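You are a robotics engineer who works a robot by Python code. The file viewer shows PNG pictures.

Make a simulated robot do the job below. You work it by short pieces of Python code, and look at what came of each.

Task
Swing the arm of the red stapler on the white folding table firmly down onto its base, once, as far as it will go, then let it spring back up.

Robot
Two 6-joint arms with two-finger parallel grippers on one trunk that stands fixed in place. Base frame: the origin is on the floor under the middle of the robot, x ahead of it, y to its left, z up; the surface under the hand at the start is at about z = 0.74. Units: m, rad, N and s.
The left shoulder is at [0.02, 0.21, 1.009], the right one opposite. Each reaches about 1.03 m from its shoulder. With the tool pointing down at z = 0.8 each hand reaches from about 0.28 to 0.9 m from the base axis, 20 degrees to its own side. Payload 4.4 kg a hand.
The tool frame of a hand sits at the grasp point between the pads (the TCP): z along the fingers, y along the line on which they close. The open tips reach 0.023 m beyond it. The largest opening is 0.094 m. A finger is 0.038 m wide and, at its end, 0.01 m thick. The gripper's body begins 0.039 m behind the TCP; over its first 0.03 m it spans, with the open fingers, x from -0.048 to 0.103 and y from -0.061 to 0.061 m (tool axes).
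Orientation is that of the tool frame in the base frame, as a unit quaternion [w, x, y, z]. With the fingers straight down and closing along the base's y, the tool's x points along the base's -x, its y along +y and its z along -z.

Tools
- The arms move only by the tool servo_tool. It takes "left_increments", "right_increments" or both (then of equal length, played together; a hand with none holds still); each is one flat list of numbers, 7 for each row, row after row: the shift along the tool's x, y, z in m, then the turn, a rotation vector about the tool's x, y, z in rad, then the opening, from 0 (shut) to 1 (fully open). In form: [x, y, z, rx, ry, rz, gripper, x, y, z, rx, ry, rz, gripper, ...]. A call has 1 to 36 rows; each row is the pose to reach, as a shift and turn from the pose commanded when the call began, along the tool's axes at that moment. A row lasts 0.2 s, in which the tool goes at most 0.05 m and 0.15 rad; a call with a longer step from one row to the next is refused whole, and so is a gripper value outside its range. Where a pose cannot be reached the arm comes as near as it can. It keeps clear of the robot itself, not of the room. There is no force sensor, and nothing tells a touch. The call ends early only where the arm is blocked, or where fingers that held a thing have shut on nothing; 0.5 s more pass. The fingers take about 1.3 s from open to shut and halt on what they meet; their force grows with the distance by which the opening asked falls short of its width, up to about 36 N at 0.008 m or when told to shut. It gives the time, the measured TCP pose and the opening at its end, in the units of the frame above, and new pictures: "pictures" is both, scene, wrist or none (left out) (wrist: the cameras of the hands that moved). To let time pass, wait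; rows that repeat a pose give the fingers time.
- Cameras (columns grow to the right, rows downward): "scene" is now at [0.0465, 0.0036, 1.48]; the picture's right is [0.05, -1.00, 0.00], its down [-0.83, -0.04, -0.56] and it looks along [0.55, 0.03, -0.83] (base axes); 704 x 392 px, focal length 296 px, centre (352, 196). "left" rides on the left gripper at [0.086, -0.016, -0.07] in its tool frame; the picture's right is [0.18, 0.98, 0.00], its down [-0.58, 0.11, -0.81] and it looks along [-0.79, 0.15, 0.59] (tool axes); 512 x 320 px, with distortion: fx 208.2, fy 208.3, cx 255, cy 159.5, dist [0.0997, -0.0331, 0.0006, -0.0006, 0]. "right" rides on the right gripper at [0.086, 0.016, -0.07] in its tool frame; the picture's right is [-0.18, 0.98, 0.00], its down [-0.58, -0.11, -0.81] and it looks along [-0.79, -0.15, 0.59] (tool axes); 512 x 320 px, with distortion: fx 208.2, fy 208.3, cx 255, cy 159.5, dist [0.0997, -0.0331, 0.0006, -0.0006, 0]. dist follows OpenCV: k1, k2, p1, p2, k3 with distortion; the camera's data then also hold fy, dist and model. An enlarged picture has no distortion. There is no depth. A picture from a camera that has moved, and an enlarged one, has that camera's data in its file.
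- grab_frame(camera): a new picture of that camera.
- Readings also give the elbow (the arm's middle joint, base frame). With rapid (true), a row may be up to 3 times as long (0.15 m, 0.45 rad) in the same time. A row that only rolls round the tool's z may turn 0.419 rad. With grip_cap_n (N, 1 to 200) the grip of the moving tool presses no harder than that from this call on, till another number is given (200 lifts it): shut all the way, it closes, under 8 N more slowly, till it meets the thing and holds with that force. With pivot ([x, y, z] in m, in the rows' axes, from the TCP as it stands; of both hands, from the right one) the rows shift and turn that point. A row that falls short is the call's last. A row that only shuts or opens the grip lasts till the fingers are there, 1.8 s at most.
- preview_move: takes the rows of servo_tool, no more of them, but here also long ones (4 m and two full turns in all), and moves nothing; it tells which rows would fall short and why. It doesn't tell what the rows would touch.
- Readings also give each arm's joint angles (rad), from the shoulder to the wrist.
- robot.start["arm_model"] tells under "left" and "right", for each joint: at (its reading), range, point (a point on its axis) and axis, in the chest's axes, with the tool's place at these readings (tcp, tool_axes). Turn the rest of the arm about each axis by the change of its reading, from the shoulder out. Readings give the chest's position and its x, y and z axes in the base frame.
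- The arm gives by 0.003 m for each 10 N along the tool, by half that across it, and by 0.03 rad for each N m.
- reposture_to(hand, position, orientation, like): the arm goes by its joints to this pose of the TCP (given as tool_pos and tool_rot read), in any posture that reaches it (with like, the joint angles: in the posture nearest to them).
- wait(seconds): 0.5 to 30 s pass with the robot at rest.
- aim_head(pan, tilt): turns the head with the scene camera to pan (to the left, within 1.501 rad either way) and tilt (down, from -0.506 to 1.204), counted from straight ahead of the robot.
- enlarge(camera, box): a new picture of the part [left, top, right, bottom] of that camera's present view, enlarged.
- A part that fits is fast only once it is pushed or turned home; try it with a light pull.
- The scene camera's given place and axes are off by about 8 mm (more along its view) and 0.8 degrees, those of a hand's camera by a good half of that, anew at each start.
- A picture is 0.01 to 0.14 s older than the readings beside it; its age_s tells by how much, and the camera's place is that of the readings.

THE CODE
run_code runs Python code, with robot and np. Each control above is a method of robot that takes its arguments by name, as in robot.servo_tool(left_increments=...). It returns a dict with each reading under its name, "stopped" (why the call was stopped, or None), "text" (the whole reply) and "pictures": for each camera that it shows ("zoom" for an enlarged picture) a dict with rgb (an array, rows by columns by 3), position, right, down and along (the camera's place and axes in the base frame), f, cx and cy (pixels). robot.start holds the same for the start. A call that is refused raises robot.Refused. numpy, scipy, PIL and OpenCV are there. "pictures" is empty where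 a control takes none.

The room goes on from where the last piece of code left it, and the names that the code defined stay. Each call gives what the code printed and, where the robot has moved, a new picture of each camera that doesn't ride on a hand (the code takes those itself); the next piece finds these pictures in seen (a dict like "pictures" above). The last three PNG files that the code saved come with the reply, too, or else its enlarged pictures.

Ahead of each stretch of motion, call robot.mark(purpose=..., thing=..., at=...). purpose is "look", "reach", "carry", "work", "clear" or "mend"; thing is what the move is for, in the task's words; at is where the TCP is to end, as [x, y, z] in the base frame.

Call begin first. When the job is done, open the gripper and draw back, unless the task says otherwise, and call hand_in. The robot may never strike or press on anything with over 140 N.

Request:
begin()

```text
The code runs in /workdir/runs/start0.
t: 0.0
left_tool_pos: [0.7226, 0.1467, 1.0822]
left_tool_rot: [0.001, 0.069, 0.998, -0.001]
left_finger_gap: 0.0942
left_joint angles: [-0.295, 0.756, 0.0, 1.257, -0.351, 1.251, 0.286]
left_elbow: [0.3554, 0.2213, 1.3388]
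right_tool_pos: [0.5917, -0.3625, 1.0305]
right_tool_rot: [-0.001, 0.071, 0.997, 0.0]
right_finger_gap: 0.094
right_joint angles: [0.019, 0.436, 0.0, 1.784, -0.431, 0.962, 0.377]
right_elbow: [0.2537, -0.3548, 1.3885]
chest position: [-0.0, -0.0004, 1.0098]
chest axes: [[1.0, 0.0, 0.0], [0.0, 1.0, 0.0], [0.0, 0.0, 1.0]]
head pan, tilt: [0.047, 0.983]
at 0 s; pictures: scene
```

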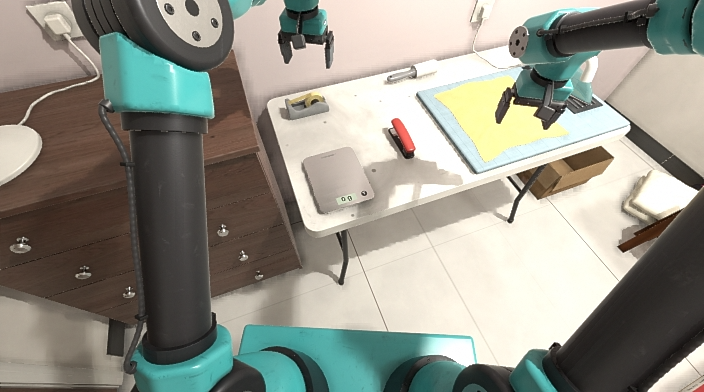

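```python
from PIL import Image
print(robot.start.keys())
r=robot.enlarge(camera="scene", box=[360,105,440,170])
z=r['pictures']['zoom']; print({k:v for k,v in z.items() if k!='rgb'}, z['rgb'].shape)
Image.fromarray(z['rgb']).save('z0.png')
Z0=z
for c in ['left','right']:
    r=robot.grab_frame(camera=c); p=r['pictures'][c]; Image.fromarray(p['rgb']).save(c+'0.png'); print({k:v for k,v in p.items() if k!='rgb'})
    globals()['P0'+c]=p
print(robot.start['arm_model'])
```

```text
dict_keys(['stopped', 'text', 't', 'left_tool_pos', 'left_tool_rot', 'left_finger_gap', 'left_joint angles', 'left_elbow', 'right_tool_pos', 'right_tool_rot', 'right_finger_gap', 'right_joint angles', 'right_elbow', 'chest position', 'chest axes', 'head pan, tilt', 'pictures', 'arm_model'])
{'position': array([0.0465, 0.0036, 1.48  ]), 'right': array([ 0.0472, -0.9989,  0.    ]), 'down': array([-0.8306, -0.0393, -0.5555]), 'along': array([ 0.5548,  0.0262, -0.8315]), 'f': 1783.1, 'cx': 62.5, 'cy': 548.8, 'age_s': 0.041} (392, 704, 3)
{'position': array([0.633 , 0.1431, 1.1512]), 'right': array([-0.0443,  0.999 , -0.0037]), 'down': array([0.5901, 0.0292, 0.8067]), 'along': array([ 0.8061,  0.0335, -0.5908]), 'f': 208.2, 'cx': 255.0, 'cy': 159.5, 'fy': 208.3, 'dist': array([ 0.0997, -0.0331,  0.0006, -0.0006,  0.    ]), 'model': 'radial', 'age_s': 0.022}
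{'position': array([ 0.5059, -0.3349,  1.1004]), 'right': array([3.193e-01, 9.476e-01, 6.000e-04]), 'down': array([ 0.559 , -0.189 ,  0.8073]), 'along': array([ 0.7652, -0.2575, -0.5901]), 'f': 208.2, 'cx': 255.0, 'cy': 159.5, 'fy': 208.3, 'dist': array([ 0.0997, -0.0331,  0.0006, -0.0006,  0.    ]), 'model': 'radial', 'age_s': 0.038}
{'left': {'at': [-0.29514, 0.75485, 0.0, 1.25734, -0.35029, 1.25227, 0.28588], 'range': [[-2.25147, 2.25147], [-1.46608, 2.05949], [0.0, 0.0], [0.03491, 2.56563], [-2.86234, 2.86234], [-2.00713, 2.00713], [-3.00197, 3.00197]], 'point': [[0.02, 0.1484, -0.1677], [0.02, 0.2096, 0.0], [0.112, 0.2184, 0.1056], [0.3551, 0.2211, 0.3285], [0.4744, 0.1823, 0.3282], [0.7215, 0.1475, 0.2497], [0.7216, 0.1473, 0.1797]], 'axis': [[0.0, 0.3429, 0.9394], [0.2909, 0.8987, -0.3281], [0.0, 0.0, 0.0], [0.2909, 0.8987, -0.3281], [-0.8651, 0.3935, 0.3111], [0.4135, 0.9105, -0.002], [-0.0012, 0.0028, 1.0]], 'slides': [False, False, False, False, False, False, False], 'tcp': [0.7217, 0.147, 0.0727], 'tool_axes': [[-0.9902, 0.14, -0.0016], [0.14, 0.9902, -0.0026], [0.0012, -0.0028, -1.0]]}, 'right': {'at': [0.01885, 0.43546, 0.0, 1.78355, -0.43127, 0.96133, 0.37629], 'range': [[-2.25147, 2.25147], [-1.46608, 2.05949], [0.0, 0.0], [0.03491, 2.56563], [-2.86234, 2.86234], [-2.00713, 2.00713], [-3.00197, 3.00197]], 'point': [[0.02, -0.1484, -0.1677], [0.02, -0.2096, 0.0], [0.0792, -0.2543, 0.1191], [0.2544, -0.3532, 0.3805], [0.3736, -0.342, 0.3432], [0.591, -0.362, 0.199], [0.591, -0.362, 0.129]], 'axis': [[0.0, 0.3429, -0.9394], [0.0188, 0.9392, 0.3428], [0.0, 0.0, 0.0], [0.0188, 0.9392, 0.3428], [0.797, 0.193, -0.5723], [-0.2353, 0.9719, 0.0001], [0.0001, 0.0001, -1.0]], 'slides': [False, False, False, False, False, False, False], 'tcp': [0.591, -0.362, 0.022], 'tool_axes':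 [[-0.9904, 0.1384, -0.0001], [0.1384, 0.9904, 0.0001], [0.0001, 0.0001, -1.0]]}}
at 0 s; pictures: z0.png, left0.png, right0.png
```

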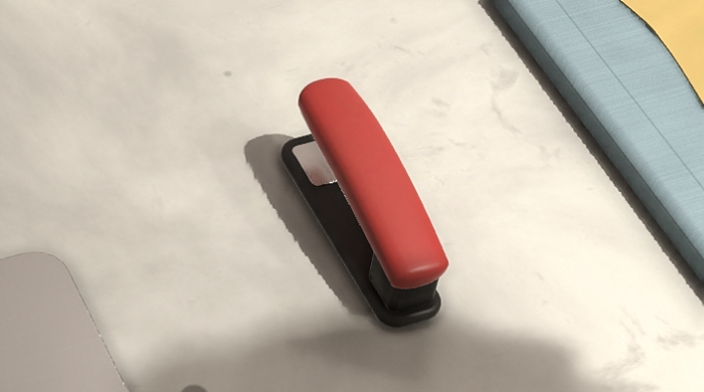

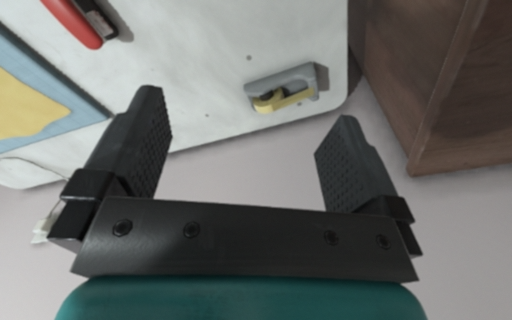

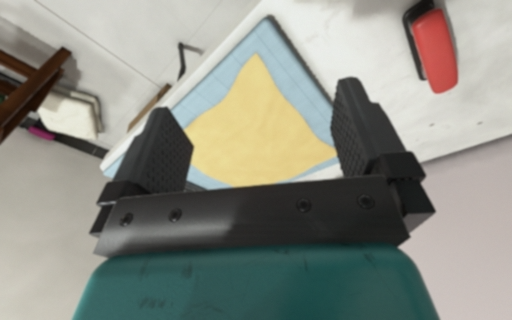

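```python
def zoom(cam, box, name):
    r=robot.enlarge(camera=cam, box=box)
    z=r['pictures']['zoom']; print({k:v for k,v in z.items() if k!='rgb'}, z['rgb'].shape)
    Image.fromarray(z['rgb']).save(name+'.png'); return z
ZL=zoom('left',[20,0,148,80],'zl')
ZR=zoom('right',[350,0,510,100],'zr')
ZS=zoom('scene',[260,40,640,250],'zs')
```

```text
{'position': array([0.633 , 0.1431, 1.1512]), 'right': array([-0.0443,  0.999 , -0.0037]), 'down': array([0.5901, 0.0292, 0.8067]), 'along': array([ 0.8061,  0.0335, -0.5908]), 'f': 866.9, 'cx': 922.1, 'cy': 628.7, 'age_s': 0.022} (320, 512, 3)
{'position': array([ 0.5059, -0.3349,  1.1004]), 'right': array([3.193e-01, 9.476e-01, 6.000e-04]), 'down': array([ 0.559 , -0.189 ,  0.8073]), 'along': array([ 0.7652, -0.2575, -0.5901]), 'f': 694.9, 'cx': -293.2, 'cy': 505.5, 'age_s': 0.038} (320, 512, 3)
{'position': array([0.0465, 0.0036, 1.48  ]), 'right': array([ 0.0472, -0.9989,  0.    ]), 'down': array([-0.8306, -0.0393, -0.5555]), 'along': array([ 0.5548,  0.0262, -0.8315]), 'f': 547.8, 'cx': 170.4, 'cy': 290.5, 'age_s': 0.041} (392, 704, 3)
at 0 s; pictures: zl.png, zr.png, zs.png
```

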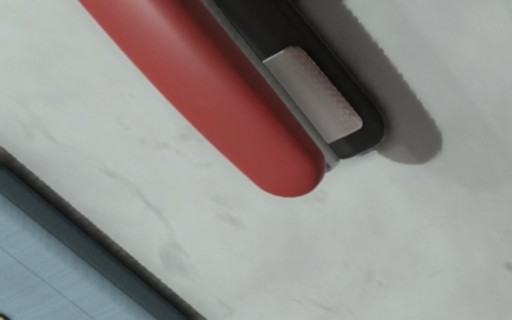

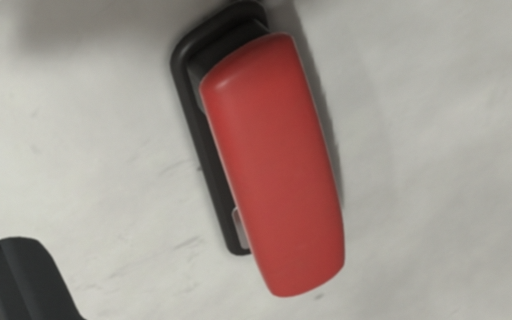

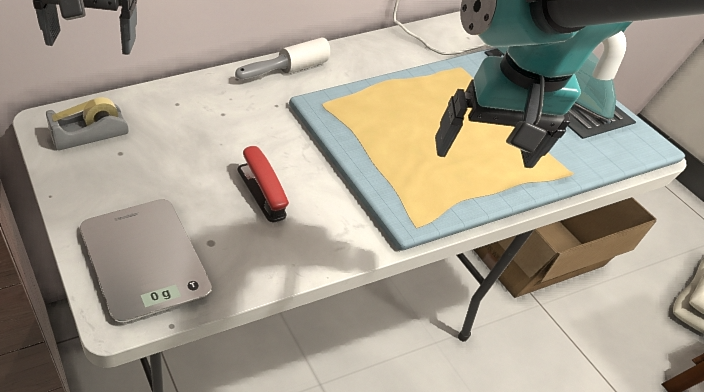

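```python
def ray(p,u,v):
    d=np.array(p['along'])+(u-p['cx'])/p['f']*np.array(p['right'])+(v-p['cy'])/p.get('fy',p['f'])*np.array(p['down'])
    return np.array(p['position']), d/np.linalg.norm(d)
def tri(*obs):
    A=np.zeros((3,3));b=np.zeros(3);rs=[ray(*o) for o in obs]
    for o,d in rs:
        M=np.eye(3)-np.outer(d,d);A+=M;b+=M@o
    x=np.linalg.solve(A,b)
    return x.round(4),[round(float(np.linalg.norm(np.cross(x-o,d))),4) for o,d in rs]
def onz(p,u,v,z):
    o,d=ray(p,u,v);return (o+d*(z-o[2])/d[2]).round(4)
def proj(p,x):
    d=np.array(x)-p['position'];a=d@p['along']
    return np.array([p['cx']+p['f']*(d@p['right'])/a,p['cy']+p['f']*(d@p['down'])/a])
print('nose top',tri((Z0,323,82),(ZL,296,190),(ZR,310,286)))
print('rear top',tri((Z0,420,275),(ZR,246,58)))
print('plate corner',tri((Z0,292,147),(ZL,362,126)))
print('plate corner2',tri((Z0,313,185),(ZL,295,46)))
print('base rear right',tri((Z0,440,311),(ZR,174,50)))
print('speck', tri((Z0,228,73),(ZS,196,144)))
for z in (.73,.74,.75):
    print(z,[onz(Z0,*q,z) for q in [(284,148),(388,327),(440,315)]],onz(ZL,380,147,z),onz(ZR,232,254,z),onz(ZR,172,50,z))
```

```text
nose top (array([ 0.8242, -0.1067,  0.794 ]), [0.0014, 0.0023, 0.0029])
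rear top (array([ 0.7011, -0.1562,  0.7716]), [0.0016, 0.0016])
plate corner (array([ 0.8182, -0.0934,  0.7523]), [0.001, 0.001])
plate corner2 (array([ 0.7873, -0.1047,  0.7537]), [0.0014, 0.0014])
base rear right (array([ 0.7043, -0.1724,  0.7409]), [0.0012, 0.0012])
speck (array([0.0465, 0.0036, 1.48  ]), [0.0, 0.0])
0.73 [array([ 0.8397, -0.0909,  0.73  ]), array([ 0.7024, -0.1452,  0.73  ]), array([ 0.7125, -0.1745,  0.73  ])] [ 0.8385 -0.1037  0.73  ] [ 0.8437 -0.1135  0.73  ] [ 0.7087 -0.1691  0.73  ]
0.74 [array([ 0.8291, -0.0897,  0.74  ]), array([ 0.6936, -0.1432,  0.74  ]), array([ 0.7036, -0.1721,  0.74  ])] [ 0.8337 -0.0978  0.74  ] [ 0.8346 -0.1195  0.74  ] [ 0.7032 -0.1736  0.74  ]
0.75 [array([ 0.8186, -0.0884,  0.75  ]), array([ 0.6849, -0.1412,  0.75  ]), array([ 0.6947, -0.1697,  0.75  ])] [ 0.8288 -0.092   0.75  ] [ 0.8255 -0.1255  0.75  ] [ 0.6977 -0.1781  0.75  ]
at 0 s; pictures: none, as the robot has not moved
```

```python
from scipy.spatial.transform import Rotation as Rot
def q2R(q): return Rot.from_quat([q[1],q[2],q[3],q[0]])
def down(yaw): return Rot.from_euler('z',yaw)*Rot.from_matrix(np.diag([-1,1,-1.]))
cmd_p=np.array(robot.start['right_tool_pos']); cmd_R=q2R(robot.start['right_tool_rot'])
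def rows_to(p,R,n,g0,g1,ease=True):
    dp=cmd_R.inv().apply(np.array(p)-cmd_p); dr=(cmd_R.inv()*R).as_rotvec(); out=[]
    for i in range(1,n+1):
        t=i/n; s=(0.5-0.5*np.cos(np.pi*t)) if ease else t
        out+=list(dp*s)+list(dr*s)+[g0+(g1-g0)*min(1,t*1.25)]
    return [float(x) for x in out]
yaw=np.arctan2(-0.1067+0.1562,0.8242-0.7011); print(np.degrees(yaw))
u=np.array([np.cos(yaw),np.sin(yaw),0]); w=np.array([-u[1],u[0],0])
hover=np.array([0.8242,-0.1067,0.87])-0.022*u
print(hover)
rows=rows_to(hover,down(yaw),14,1,0)
print(robot.preview_move(right_increments=rows)['text'])
print(robot.preview_move(right_increments=rows+rows_to(hover-[0,0,0.09],down(yaw),1,0,0))['text'])
```

```text
21.90565641591885
[ 0.80378841 -0.11490775  0.87      ]
every row is in reach
every row is in reach
at 0 s; pictures: scene
```

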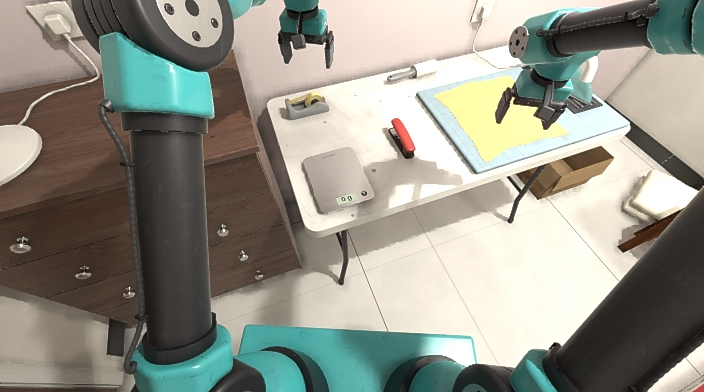

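```python
def go(p,R,n,g0,g1,ease=True,pictures='none'):
    global cmd_p,cmd_R
    r=robot.servo_tool(right_increments=rows_to(p,R,n,g0,g1,ease),pictures=pictures)
    cmd_p=np.array(p,float);cmd_R=R
    print(r['text']); return r
robot.mark(purpose='reach',thing='arm of the red stapler',at=[float(x) for x in hover])
r=go(hover,down(yaw),14,1,0,pictures='wrist')
Image.fromarray(r['pictures']['right']['rgb']).save('r1.png')
ZR1=zoom('right',[130,0,386,160],'zr1')
ZL1=zoom('left',[0,0,192,120],'zl1')
```

```text
t: 3.2
left_tool_pos: [0.7226, 0.1467, 1.0822]
left_tool_rot: [0.001, 0.069, 0.998, -0.001]
left_finger_gap: 0.0942
left_joint angles: [-0.295, 0.756, 0.0, 1.257, -0.351, 1.251, 0.286]
left_elbow: [0.3554, 0.2213, 1.3388]
right_tool_pos: [0.8029, -0.1131, 0.8703]
right_tool_rot: [0.0, -0.192, 0.981, 0.001]
right_finger_gap: 0.0
right_joint angles: [-0.213, 1.141, 0.0, 1.031, -0.389, 1.077, 0.031]
right_elbow: [0.4536, -0.1756, 1.1895]
right joints allow a turn about the tool's z of: [2.967, -2.967]
chest position: [-0.0, -0.0004, 1.0098]
chest axes: [[1.0, 0.0, 0.0], [0.0, 1.0, 0.0], [0.0, 0.0, 1.0]]
head pan, tilt: [0.047, 0.983]
{'position': array([ 0.7143, -0.1318,  0.939 ]), 'right': array([-0.199 ,  0.9801,  0.001 ]), 'down': array([0.5775, 0.1164, 0.808 ]), 'along': array([ 0.7918,  0.1613, -0.5891]), 'f': 429.2, 'cx': 250.0, 'cy': 317.1, 'age_s': 0.042} (320, 512, 3)
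{'position': array([0.633 , 0.1431, 1.1512]), 'right': array([-0.0443,  0.999 , -0.0036]), 'down': array([0.5901, 0.0291, 0.8068]), 'along': array([ 0.8062,  0.0336, -0.5908]), 'f': 577.9, 'cx': 668.9, 'cy': 422.3, 'age_s': 0.026} (320, 512, 3)
at 3 s; pictures: scene, r1.png, zr1.png, zl1.png
```

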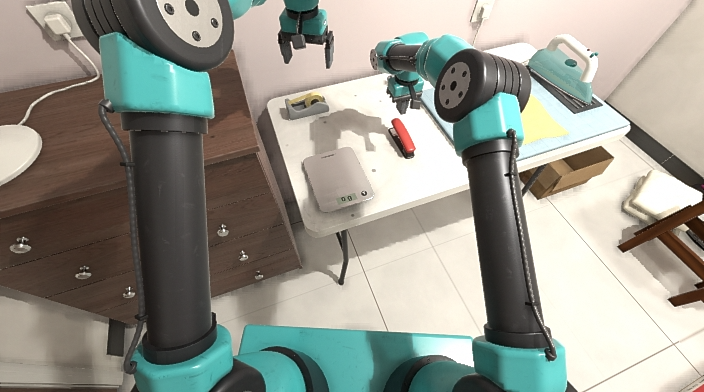

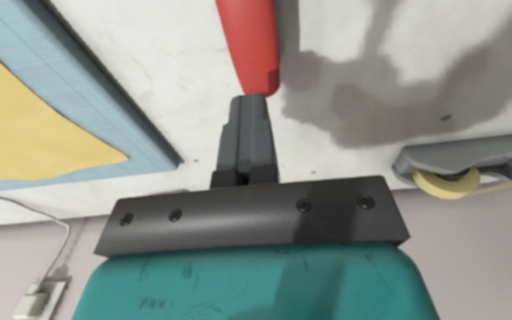

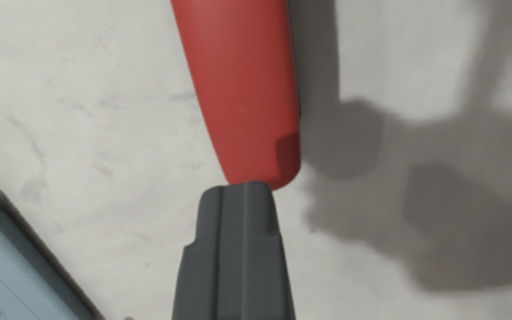

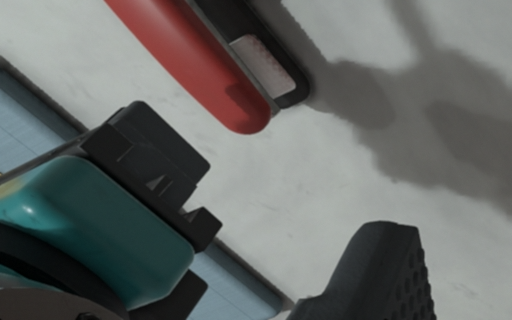

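```python
O=hover*[1,1,0]
def loc(x): x=np.array(x)-O; return np.array([x@u,x@w,x[2]]).round(4)
def redmask(im):
    im=im.astype(float); return (im[...,0]>1.35*im[...,1])&(im[...,0]>1.35*im[...,2])&(im[...,0]>60)
m=redmask(ZR1['rgb'])
for v in range(5,190,15):
    xs=np.where(m[v])[0]
    print(v,xs.min(),xs.max(),[ (loc(onz(ZR1,xs.min(),v,z))[:2],loc(onz(ZR1,xs.max(),v,z))[:2]) for z in (0.79,)])
t=tri((Z0,323,82),(ZL,296,190),(ZR,310,286),(ZR1,264,190));print(t,loc(t[0]))
t=tri((ZL,304,190),(ZR1,264,191));print(t,loc(t[0]))
t=tri((ZR,310,288),(ZR1,264,191));print(t,loc(t[0]))
tcp=np.array(r['right_tool_pos']);print(loc(tcp))
print('tip in wrist', loc(onz(ZR1,235,184,0.8473)),loc(onz(ZR1,201,190,0.8473)),loc(onz(ZR1,270,183,0.8473)))
print('tip in left',loc(onz(ZL1,140,100,0.8473)),loc(onz(ZL1,210,166,0.8473)))
ZS1=zoom('scene',[350,75,460,170],'zs1')
```

```text
5 172 288 [(array([-0.0461, -0.0135]), array([-0.0399,  0.0202]))]
20 176 289 [(array([-0.0423, -0.0135]), array([-0.0361,  0.02  ]))]
35 180 291 [(array([-0.0382, -0.0136]), array([-0.032 ,  0.0202]))]
50 184 293 [(array([-0.0338, -0.0137]), array([-0.0276,  0.0204]))]
65 188 294 [(array([-0.0293, -0.0137]), array([-0.0231,  0.0203]))]
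80 192 296 [(array([-0.0245, -0.0138]), array([-0.0182,  0.0205]))]
95 197 298 [(array([-0.0194, -0.0136]), array([-0.0131,  0.0207]))]
110 201 298 [(array([-0.0141, -0.0136]), array([-0.0078,  0.0202]))]
125 206 299 [(array([-0.0083, -0.0134]), array([-0.0022,  0.0201]))]
140 211 299 [(array([-0.0022, -0.0131]), array([0.0038, 0.0195]))]
155 217 300 [(array([ 0.0043, -0.0124]), array([0.0102, 0.0193]))]
170 222 298 [(array([ 0.0112, -0.0121]), array([0.0168, 0.0179]))]
185 268 284 [(array([0.0216, 0.005 ]), array([0.0229, 0.0115]))]
(array([ 0.8232, -0.1059,  0.7944]), [0.0012, 0.003, 0.0028, 0.0024]) [0.0214 0.0011 0.7944]
(array([ 0.824 , -0.1041,  0.7946]), [0.0017, 0.0017]) [0.0228 0.0025 0.7946]
(array([ 0.828 , -0.1027,  0.7871]), [0.0005, 0.0005]) [0.027  0.0023 0.7871]
[-1.000e-04  2.000e-03  8.703e-01]
tip in wrist [-0.0228  0.0016  0.8473] [-0.0226 -0.0073  0.8473] [-0.0215  0.0105  0.8473]
tip in left [-0.0196  0.0028  0.8473] [0.018  0.0032 0.8473]
{'position': array([0.0465, 0.0037, 1.48  ]), 'right': array([ 0.0472, -0.9989,  0.    ]), 'down': array([-0.8306, -0.0392, -0.5555]), 'along': array([ 0.5548,  0.0262, -0.8315]), 'f': 1220.0, 'cx': 133.3, 'cy': 499.3, 'age_s': 0.045} (392, 704, 3)
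at 3 s; pictures: zs1.png
```

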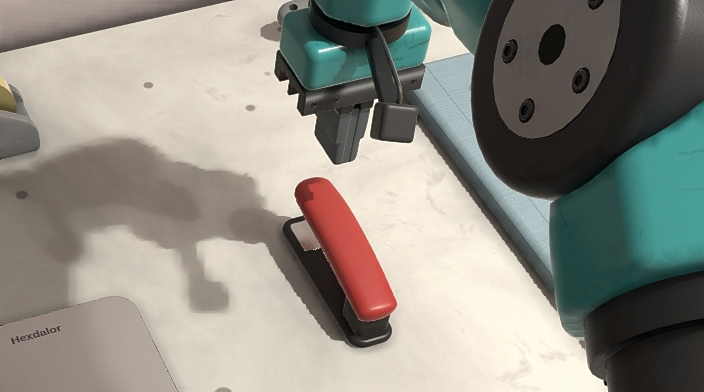

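```python
def path(pts,g=0,pictures='none'):
    global cmd_p
    rows=[]
    for i,p in enumerate(pts):
        rows+=list(cmd_R.inv().apply(np.array(p)-cmd_p))+[0,0,0,g[i] if hasattr(g,'__len__') else g]
    r=robot.servo_tool(right_increments=[float(x) for x in rows],pictures=pictures)
    cmd_p=np.array(pts[-1],float)
    print('t',r['t'],'cmd',loc(cmd_p),'meas',loc(r['right_tool_pos']),r['right_tool_rot'],r['stopped'])
    return r
P=O+0.008*u+0.0015*w
pts=[]
for z,s in zip([0.866,0.857,0.846,0.836,0.828,0.821,0.815,0.809,0.804,0.800],[.1,.4,.75,1,1,1,1,1,1,1]):
    pts.append(O+(P-O)*s+[0,0,z])
robot.mark(purpose='work',thing='arm of the red stapler',at=[float(P[0]),float(P[1]),0.795])
r=path(pts,pictures='wrist'); print(r['text'])
ZR2=zoom('right',[130,0,386,160],'zr2')
ZL2=zoom('left',[20,0,148,80],'zl2')
ZS2=zoom('scene',[360,105,440,170],'zs2')
```

```text
t 5.4 cmd [0.008  0.0015 0.8   ] meas [0.009  0.0027 0.808 ] [0.002, -0.192, 0.981, 0.001] None
t: 5.4
left_tool_pos: [0.7224, 0.1467, 1.0824]
left_tool_rot: [0.001, 0.07, 0.998, -0.001]
left_finger_gap: 0.0942
left_joint angles: [-0.295, 0.756, 0.0, 1.257, -0.351, 1.251, 0.286]
left_elbow: [0.3554, 0.2213, 1.3388]
right_tool_pos: [0.8111, -0.1091, 0.808]
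right_tool_rot: [0.002, -0.192, 0.981, 0.001]
right_finger_gap: 0.0
right_joint angles: [-0.19, 1.243, 0.0, 0.979, -0.405, 1.023, 0.035]
right_elbow: [0.4666, -0.1689, 1.1409]
right joints allow a turn about the tool's z of: [2.967, -2.967]
chest position: [-0.0002, -0.0003, 1.0098]
chest axes: [[1.0, 0.0, 0.0002], [0.0, 1.0, -0.0001], [-0.0002, 0.0001, 1.0]]
head pan, tilt: [0.047, 0.983]
{'position': array([ 0.7232, -0.1258,  0.8762]), 'right': array([-0.1986,  0.98  ,  0.0012]), 'down': array([0.5756, 0.1157, 0.8095]), 'along': array([ 0.7933,  0.1614, -0.5872]), 'f': 429.2, 'cx': 250.0, 'cy': 317.1, 'age_s': 0.022} (320, 512, 3)
{'position': array([0.6328, 0.1431, 1.1513]), 'right': array([-0.0441,  0.999 , -0.0038]), 'down': array([0.5899, 0.0291, 0.8069]), 'along': array([ 0.8063,  0.0334, -0.5906]), 'f': 866.9, 'cx': 922.1, 'cy': 628.7, 'age_s': 0.039} (320, 512, 3)
{'position': array([0.0462, 0.0037, 1.48  ]), 'right': array([ 4.720e-02, -9.989e-01,  1.000e-04]), 'down': array([-0.8305, -0.0393, -0.5556]), 'along': array([ 0.555 ,  0.0262, -0.8314]), 'f': 1783.1, 'cx': 62.5, 'cy': 548.8, 'age_s': 0.025} (392, 704, 3)
at 5 s; pictures: scene, zr2.png, zl2.png, zs2.png
```

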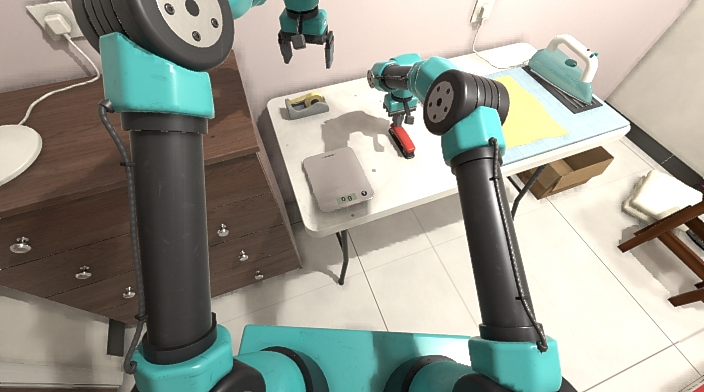

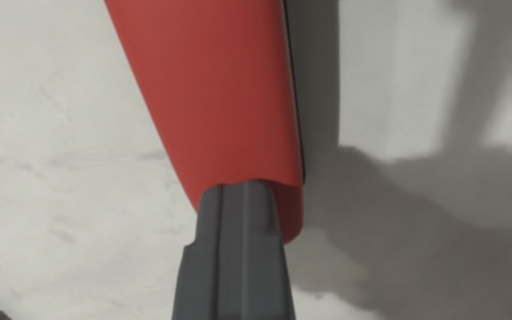

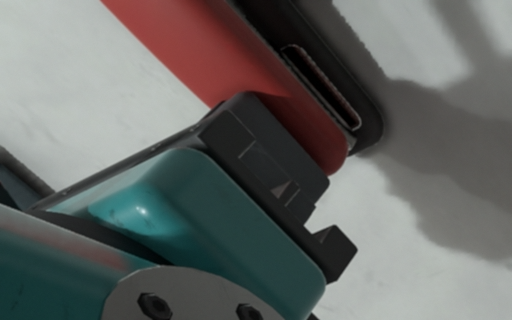

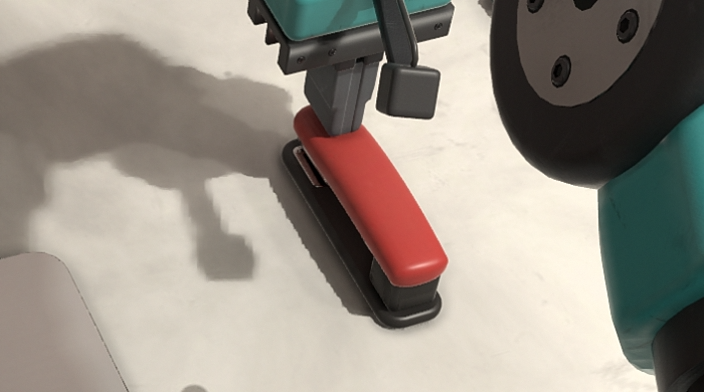

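```python
r=path([P+[0,0,z] for z in (0.7965,0.793,0.790)])
ZR3=zoom('right',[130,0,386,160],'zr3')
ZL3=zoom('left',[20,0,148,80],'zl3')
ZS3=zoom('scene',[360,105,440,170],'zs3')
```

```text
t 6.2 cmd [0.008  0.0015 0.79  ] meas [0.0091 0.0026 0.8076] [-0.002, -0.192, 0.981, 0.0] None
{'position': array([ 0.7237, -0.1272,  0.8762]), 'right': array([-0.1992,  0.9799, -0.0011]), 'down': array([0.5821, 0.1192, 0.8043]), 'along': array([ 0.7883,  0.1595, -0.5942]), 'f': 429.2, 'cx': 250.0, 'cy': 317.1, 'age_s': 0.023} (320, 512, 3)
{'position': array([0.6325, 0.1431, 1.1515]), 'right': array([-0.0442,  0.999 , -0.0038]), 'down': array([0.5897, 0.0292, 0.8071]), 'along': array([ 0.8064,  0.0333, -0.5904]), 'f': 866.9, 'cx': 922.1, 'cy': 628.7, 'age_s': 0.041} (320, 512, 3)
{'position': array([0.0458, 0.0038, 1.4801]), 'right': array([ 4.710e-02, -9.989e-01,  1.000e-04]), 'down': array([-0.8303, -0.0392, -0.5559]), 'along': array([ 0.5553,  0.0261, -0.8313]), 'f': 1783.1, 'cx': 62.5, 'cy': 548.8, 'age_s': 0.026} (392, 704, 3)
at 6 s; pictures: scene, zr3.png, zl3.png, zs3.png
```

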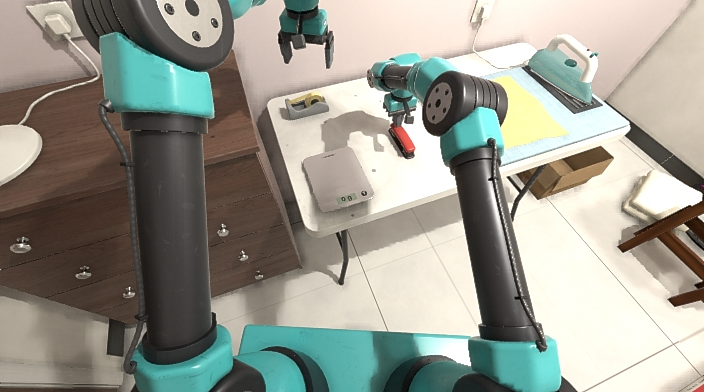

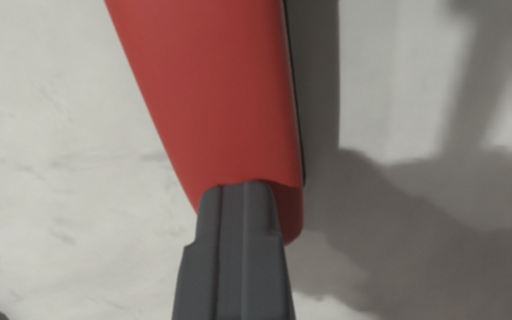

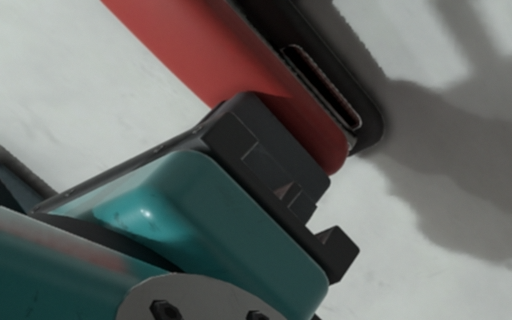

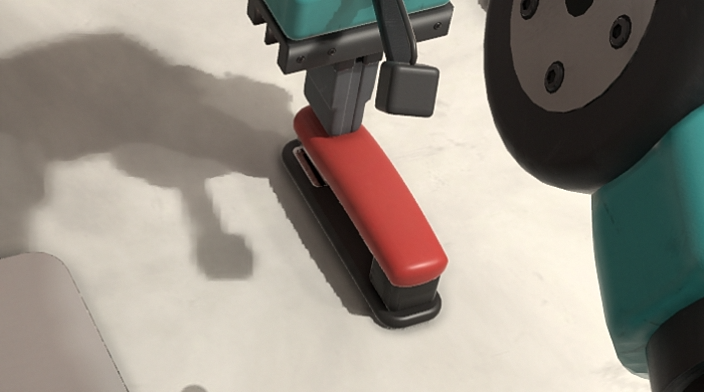

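```python
A=zoom('scene',[384,118,410,140],'a')
B=zoom('left',[72,0,128,50],'b')
def bright(z,n):
    im=(255*(z['rgb']/255.)**0.55).astype(np.uint8); Image.fromarray(im).resize((im.shape[1]*2,im.shape[0]*2),Image.LANCZOS).save(n)
bright(A,'a.png');bright(B,'b.png')
C=zoom('scene',[375,115,430,163],'c');bright(C,'c.png')
```

```text
{'position': array([0.0458, 0.0038, 1.4801]), 'right': array([ 4.710e-02, -9.989e-01,  1.000e-04]), 'down': array([-0.8303, -0.0392, -0.5559]), 'along': array([ 0.5553,  0.0261, -0.8313]), 'f': 4730.6, 'cx': -368.0, 'cy': 1268.0, 'age_s': 0.026} (392, 704, 3)
{'position': array([0.6325, 0.1431, 1.1515]), 'right': array([-0.0442,  0.999 , -0.0038]), 'down': array([0.5897, 0.0292, 0.8071]), 'along': array([ 0.8064,  0.0333, -0.5904]), 'f': 1404.5, 'cx': 1239.3, 'cy': 1014.5, 'age_s': 0.041} (320, 512, 3)
{'position': array([0.0458, 0.0038, 1.4801]), 'right': array([ 4.710e-02, -9.989e-01,  1.000e-04]), 'down': array([-0.8303, -0.0392, -0.5559]), 'along': array([ 0.5553,  0.0261, -0.8313]), 'f': 2414.6, 'cx': -60.4, 'cy': 661.5, 'age_s': 0.026} (392, 704, 3)
at 6 s; pictures: a.png, b.png, c.png
```

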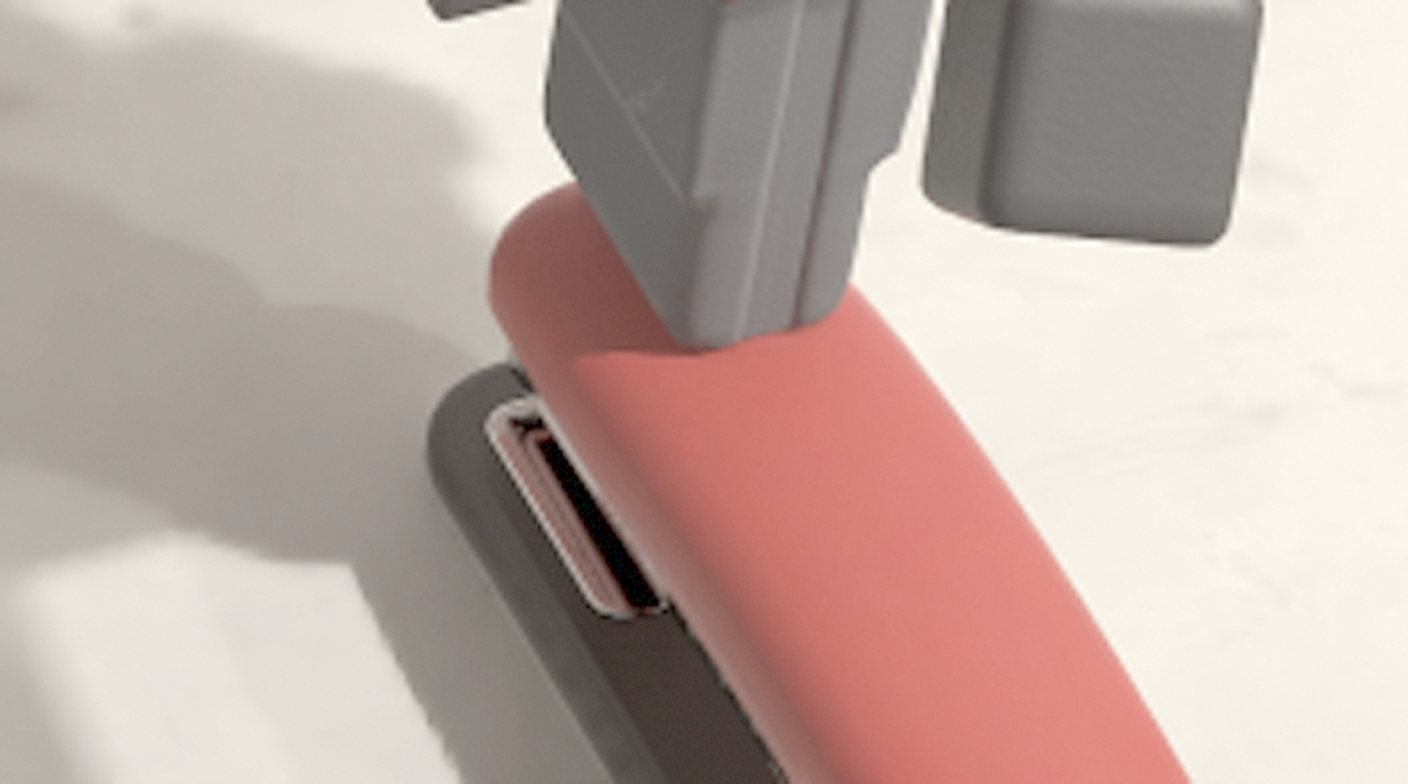

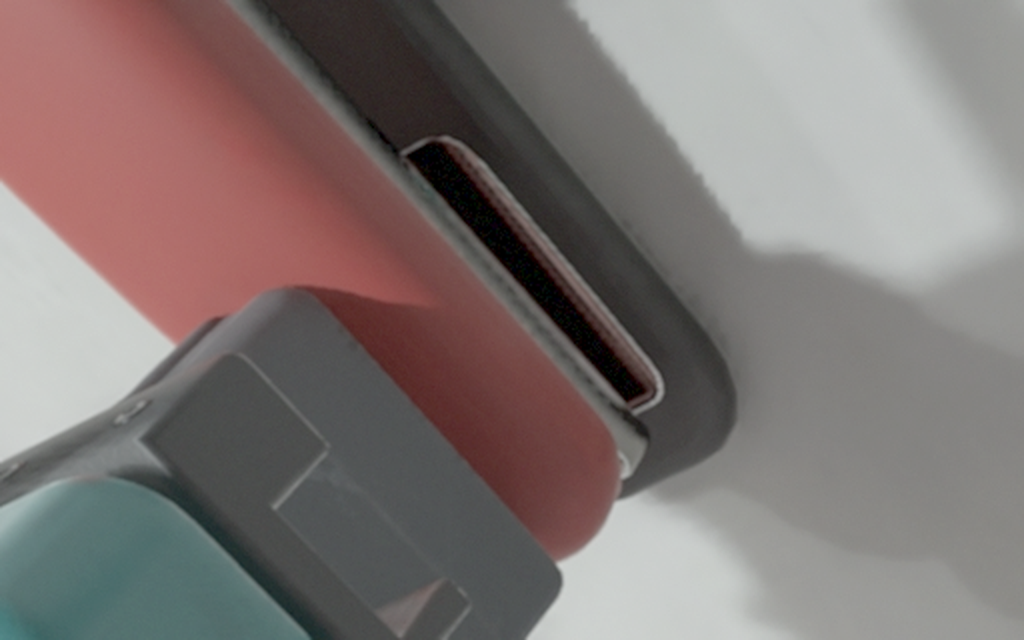

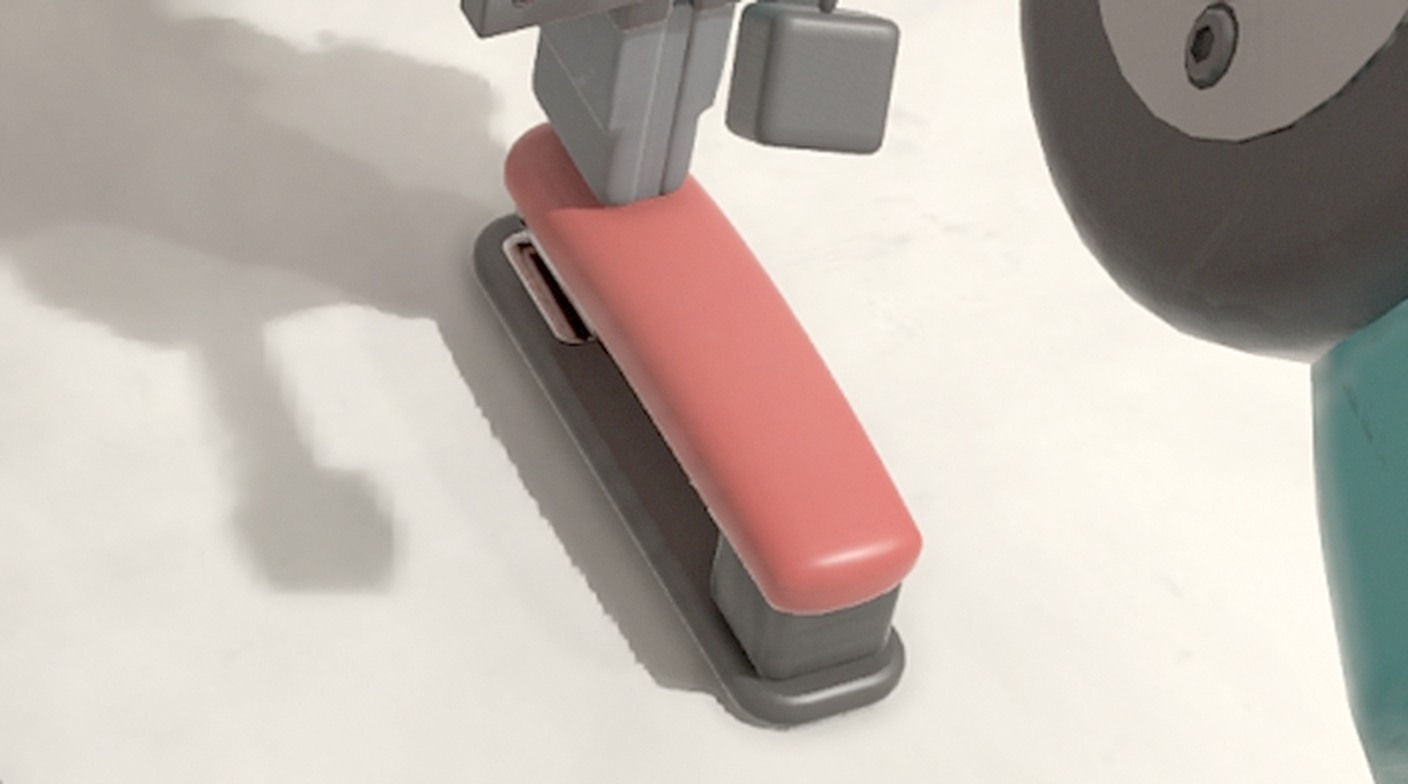

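```python
def T(*o): t=tri(*o); return loc(t[0]),t[1]
print('plate front-left',T((A,493/2,413/2),(B,660/2,398/2)))
print('plate rear-left',T((A,603/2,612/2),(B,443/2,137/2)))
print('mag corner',T((A,512/2,358/2),(B,648/2,435/2)))
print('red nose',T((A,530/2,208/2),(B,595/2,530/2)))
print('reflection corner',T((A,533/2,445/2),(B,643/2,392/2)))
for z in (0.752,0.755,0.758,0.761,0.764):
    print(z,'mag edge',loc(onz(B,648/2,432/2,z)),loc(onz(B,405/2,160/2,z)),loc(onz(B,255/2,0,z)),'| A',loc(onz(A,540/2,410/2,z)),loc(onz(A,660/2,598/2,z)))
```

```text
plate front-left (array([0.0211, 0.0132, 0.7511]), [0.001, 0.001])
plate rear-left (array([-0.0122,  0.0147,  0.7531]), [0.0013, 0.0013])
mag corner (array([0.0233, 0.0109, 0.7561]), [0.0006, 0.0006])
red nose (array([0.0255, 0.0098, 0.7759]), [0.0012, 0.0012])
reflection corner (array([0.0209, 0.0077, 0.7451]), [0.0013, 0.0013])
0.752 mag edge [0.024  0.0075 0.752 ] [-0.0113  0.0056  0.752 ] [-0.0303  0.0038  0.752 ] | A [0.0182 0.0097 0.752 ] [-0.0123  0.0091  0.752 ]
0.755 mag edge [0.0234 0.0097 0.755 ] [-0.0117  0.0078  0.755 ] [-0.0305  0.006   0.755 ] | A [0.0154 0.0113 0.755 ] [-0.0149  0.0105  0.755 ]
0.758 mag edge [0.0227 0.0119 0.758 ] [-0.0121  0.0101  0.758 ] [-0.0307  0.0083  0.758 ] | A [0.0126 0.0129 0.758 ] [-0.0176  0.0122  0.758 ]
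0.761 mag edge [0.0221 0.0142 0.761 ] [-0.0125  0.0123  0.761 ] [-0.031   0.0105  0.761 ] | A [0.0098 0.0145 0.761 ] [-0.0203  0.0138  0.761 ]
0.764 mag edge [0.0215 0.0164 0.764 ] [-0.0129  0.0146  0.764 ] [-0.0313  0.0128  0.764 ] | A [0.007  0.0161 0.764 ] [-0.0229  0.0153  0.764 ]
at 6 s; pictures: none, as the robot has not moved
```

```python
r=path([P+[0,0,z] for z in (0.787,0.784,0.781)])
print(r['text'])
A2=zoom('scene',[384,118,410,140],'a')
B2=zoom('left',[72,0,128,50],'b')
bright(A2,'a.png');bright(B2,'b.png')
```

```text
t 7.0 cmd [0.008  0.0015 0.781 ] meas [0.0082 0.0038 0.8061] [-0.005, -0.192, 0.981, -0.001] None
t: 7.0
left_tool_pos: [0.721, 0.1466, 1.0813]
left_tool_rot: [0.001, 0.069, 0.998, -0.002]
left_finger_gap: 0.0942
left_joint angles: [-0.295, 0.754, 0.0, 1.257, -0.351, 1.251, 0.286]
left_elbow: [0.3554, 0.2213, 1.3388]
right_tool_pos: [0.81, -0.1083, 0.8061]
right_tool_rot: [-0.005, -0.192, 0.981, -0.001]
right_finger_gap: 0.0
right_joint angles: [-0.19, 1.255, 0.0, 0.951, -0.401, 1.052, 0.03]
right_elbow: [0.4689, -0.1653, 1.1383]
right joints allow a turn about the tool's z of: [2.967, -2.967]
chest position: [-0.0004, -0.0002, 1.009]
chest axes: [[1.0, 0.0001, 0.0008], [-0.0001, 1.0, -0.0002], [-0.0008, 0.0002, 1.0]]
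head pan, tilt: [0.047, 0.983]
{'position': array([0.0454, 0.0039, 1.4801]), 'right': array([ 4.730e-02, -9.989e-01,  2.000e-04]), 'down': array([-0.8302, -0.0394, -0.5561]), 'along': array([ 0.5555,  0.0261, -0.8311]), 'f': 4730.6, 'cx': -368.0, 'cy': 1268.0, 'age_s': 0.027} (392, 704, 3)
{'position': array([0.6329, 0.1441, 1.1499]), 'right': array([-0.0449,  0.999 , -0.0035]), 'down': array([0.5904, 0.0294, 0.8066]), 'along': array([ 0.8058,  0.0342, -0.5911]), 'f': 1404.5, 'cx': 1239.3, 'cy': 1014.5, 'age_s': 0.042} (320, 512, 3)
at 7 s; pictures: scene, a.png, b.png
```

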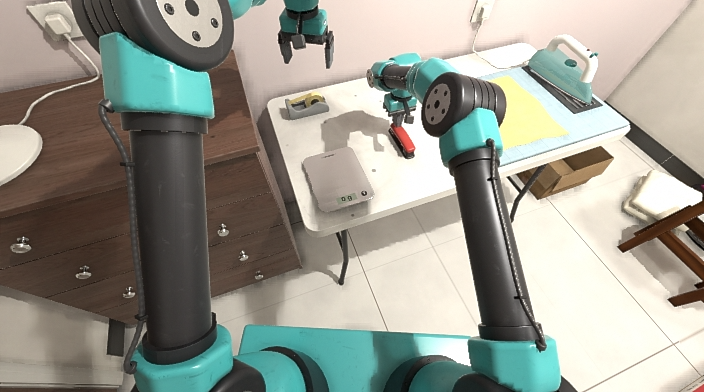

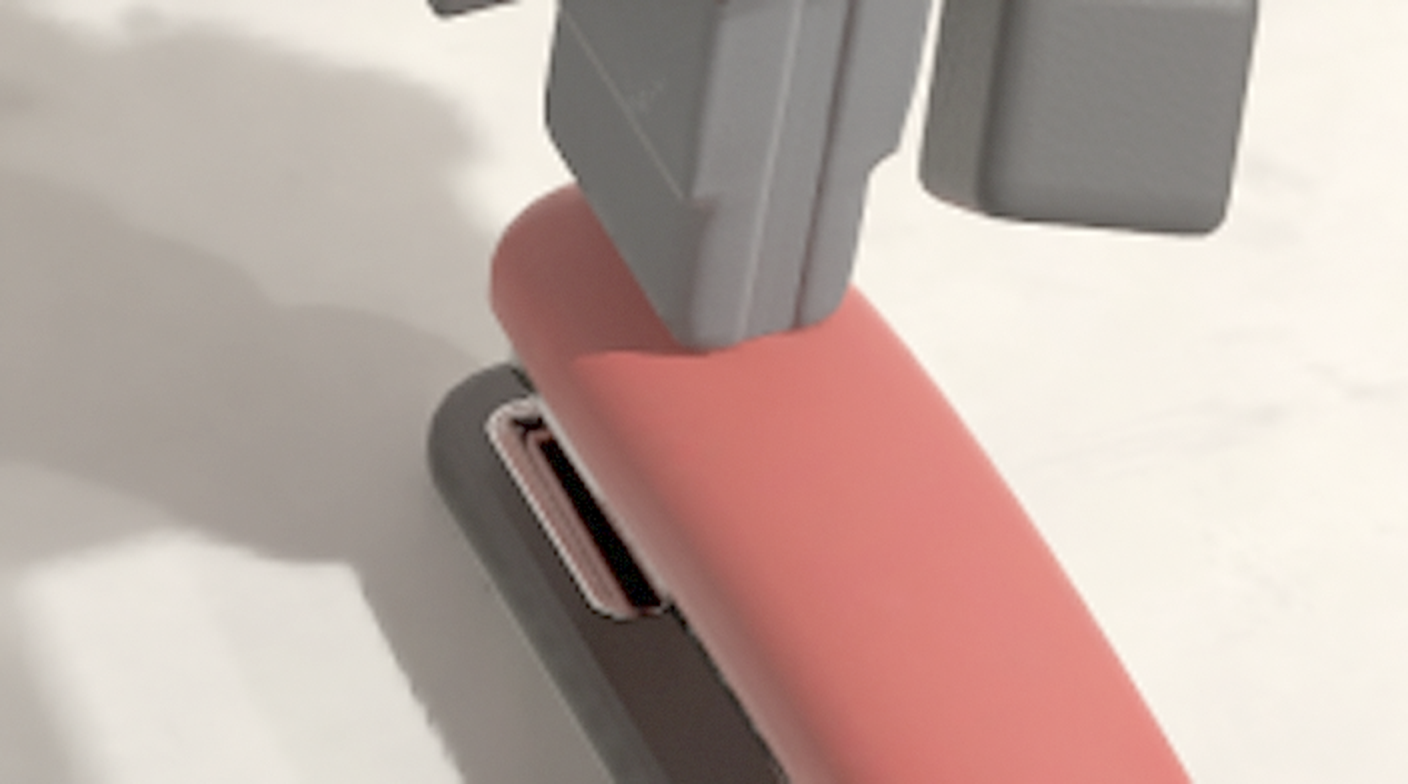

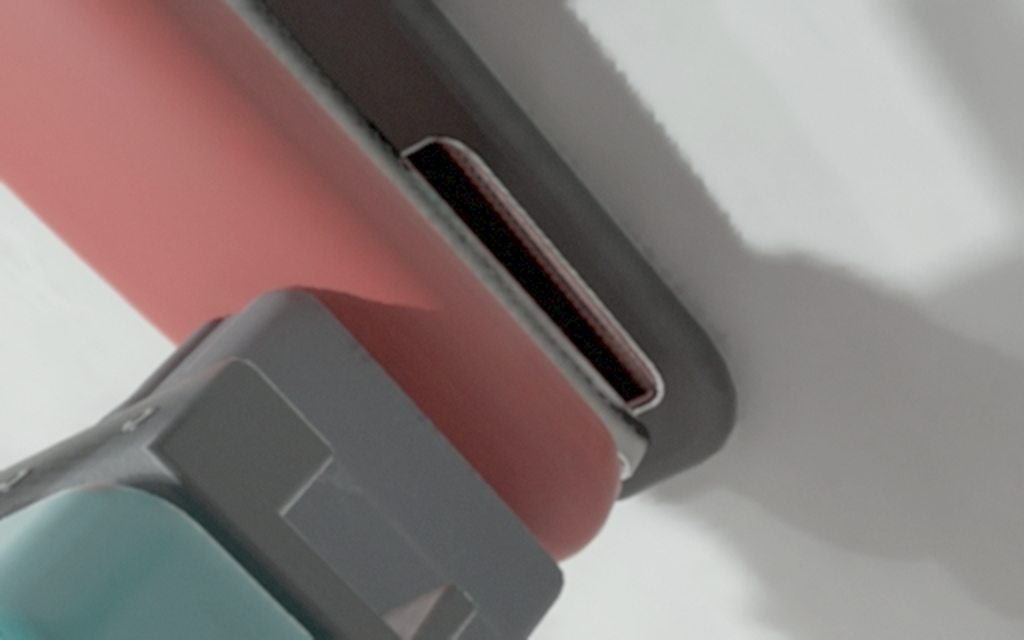

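```python
zs=[0.788,0.799,0.810,0.820,0.831,0.846,0.866,0.889,0.911,0.929,0.942,0.949,0.952]
bk=[0,0,0,0,0,0,0.002,0.008,0.018,0.030,0.041,0.048,0.05]
gs=[0,0,0,0,0,0,0.15,0.3,0.45,0.6,0.75,0.9,1]
pts=[P-b*u+[0,0,z] for z,b in zip(zs,bk)]
robot.mark(purpose='clear',thing='arm of the red stapler',at=[float(x) for x in pts[-1]])
r=path(pts,g=gs); print(r['text'])
ZS4=zoom('scene',[360,105,440,170],'zs4')
ZL4=zoom('left',[20,0,148,80],'zl4')
for z in (Z0,ZS4):
    m=redmask(z['rgb']); m[:,520:]=0; ys,xs=np.where(m); print(xs.mean(),ys.mean(),ys.min(),ys.max())
```

```text
t 9.9 cmd [-0.042   0.0015  0.952 ] meas [-0.0424  0.0025  0.9534] [0.003, -0.192, 0.981, 0.0] None
t: 9.9
left_tool_pos: [0.7224, 0.1477, 1.0817]
left_tool_rot: [0.001, 0.069, 0.998, -0.002]
left_finger_gap: 0.0942
left_joint angles: [-0.295, 0.756, 0.0, 1.257, -0.351, 1.251, 0.286]
left_elbow: [0.3554, 0.2213, 1.3388]
right_tool_pos: [0.7635, -0.1284, 0.9534]
right_tool_rot: [0.003, -0.192, 0.981, 0.0]
right_finger_gap: 0.0935
right_joint angles: [-0.244, 0.951, 0.0, 1.216, -0.384, 1.089, 0.056]
right_elbow: [0.4078, -0.1981, 1.265]
right joints allow a turn about the tool's z of: [2.967, -2.967]
chest position: [0.0012, 0.0002, 1.0078]
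chest axes: [[1.0, 0.0, 0.0], [0.0, 1.0, 0.0], [0.0, 0.0, 1.0]]
head pan, tilt: [0.047, 0.983]
{'position': array([0.0465, 0.0037, 1.48  ]), 'right': array([ 0.0472, -0.9989,  0.    ]), 'down': array([-0.8306, -0.0393, -0.5554]), 'along': array([ 0.5548,  0.0262, -0.8316]), 'f': 1783.1, 'cx': 62.5, 'cy': 548.8, 'age_s': 0.031} (392, 704, 3)
{'position': array([0.6335, 0.1421, 1.1517]), 'right': array([-0.0441,  0.999 , -0.0023]), 'down': array([0.5912, 0.028 , 0.8061]), 'along': array([ 0.8054,  0.0343, -0.5918]), 'f': 866.9, 'cx': 922.1, 'cy': 628.7, 'age_s': 0.046} (320, 512, 3)
373.722108531508 182.92230611812857 78 288
374.6337899543379 183.94049877063577 79 289
at 10 s; pictures: scene, zs4.png, zl4.png
```

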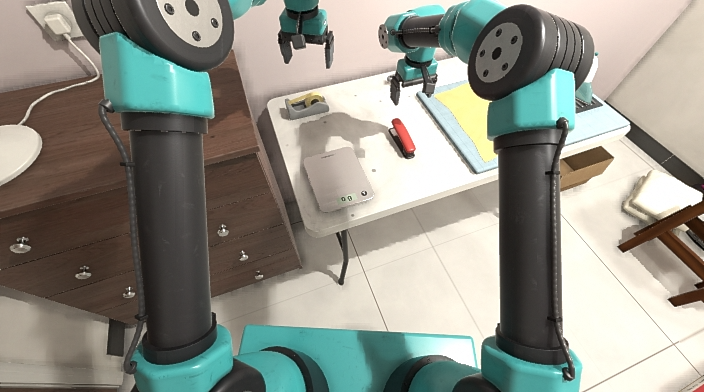

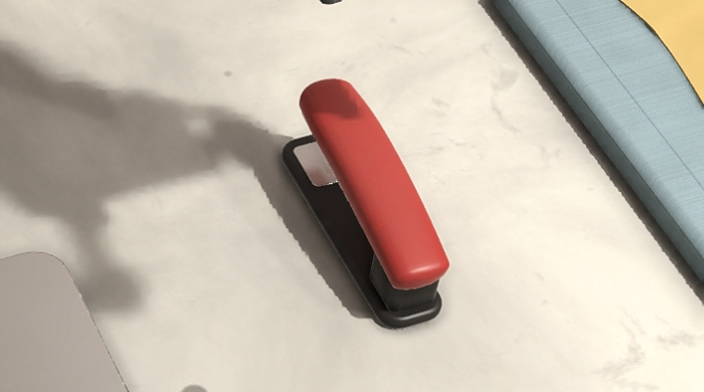

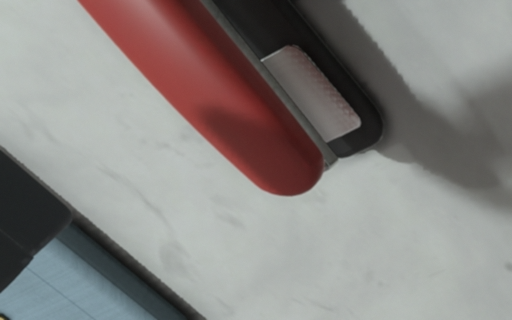

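Request:
hand_in()

```text
Handed in.
```

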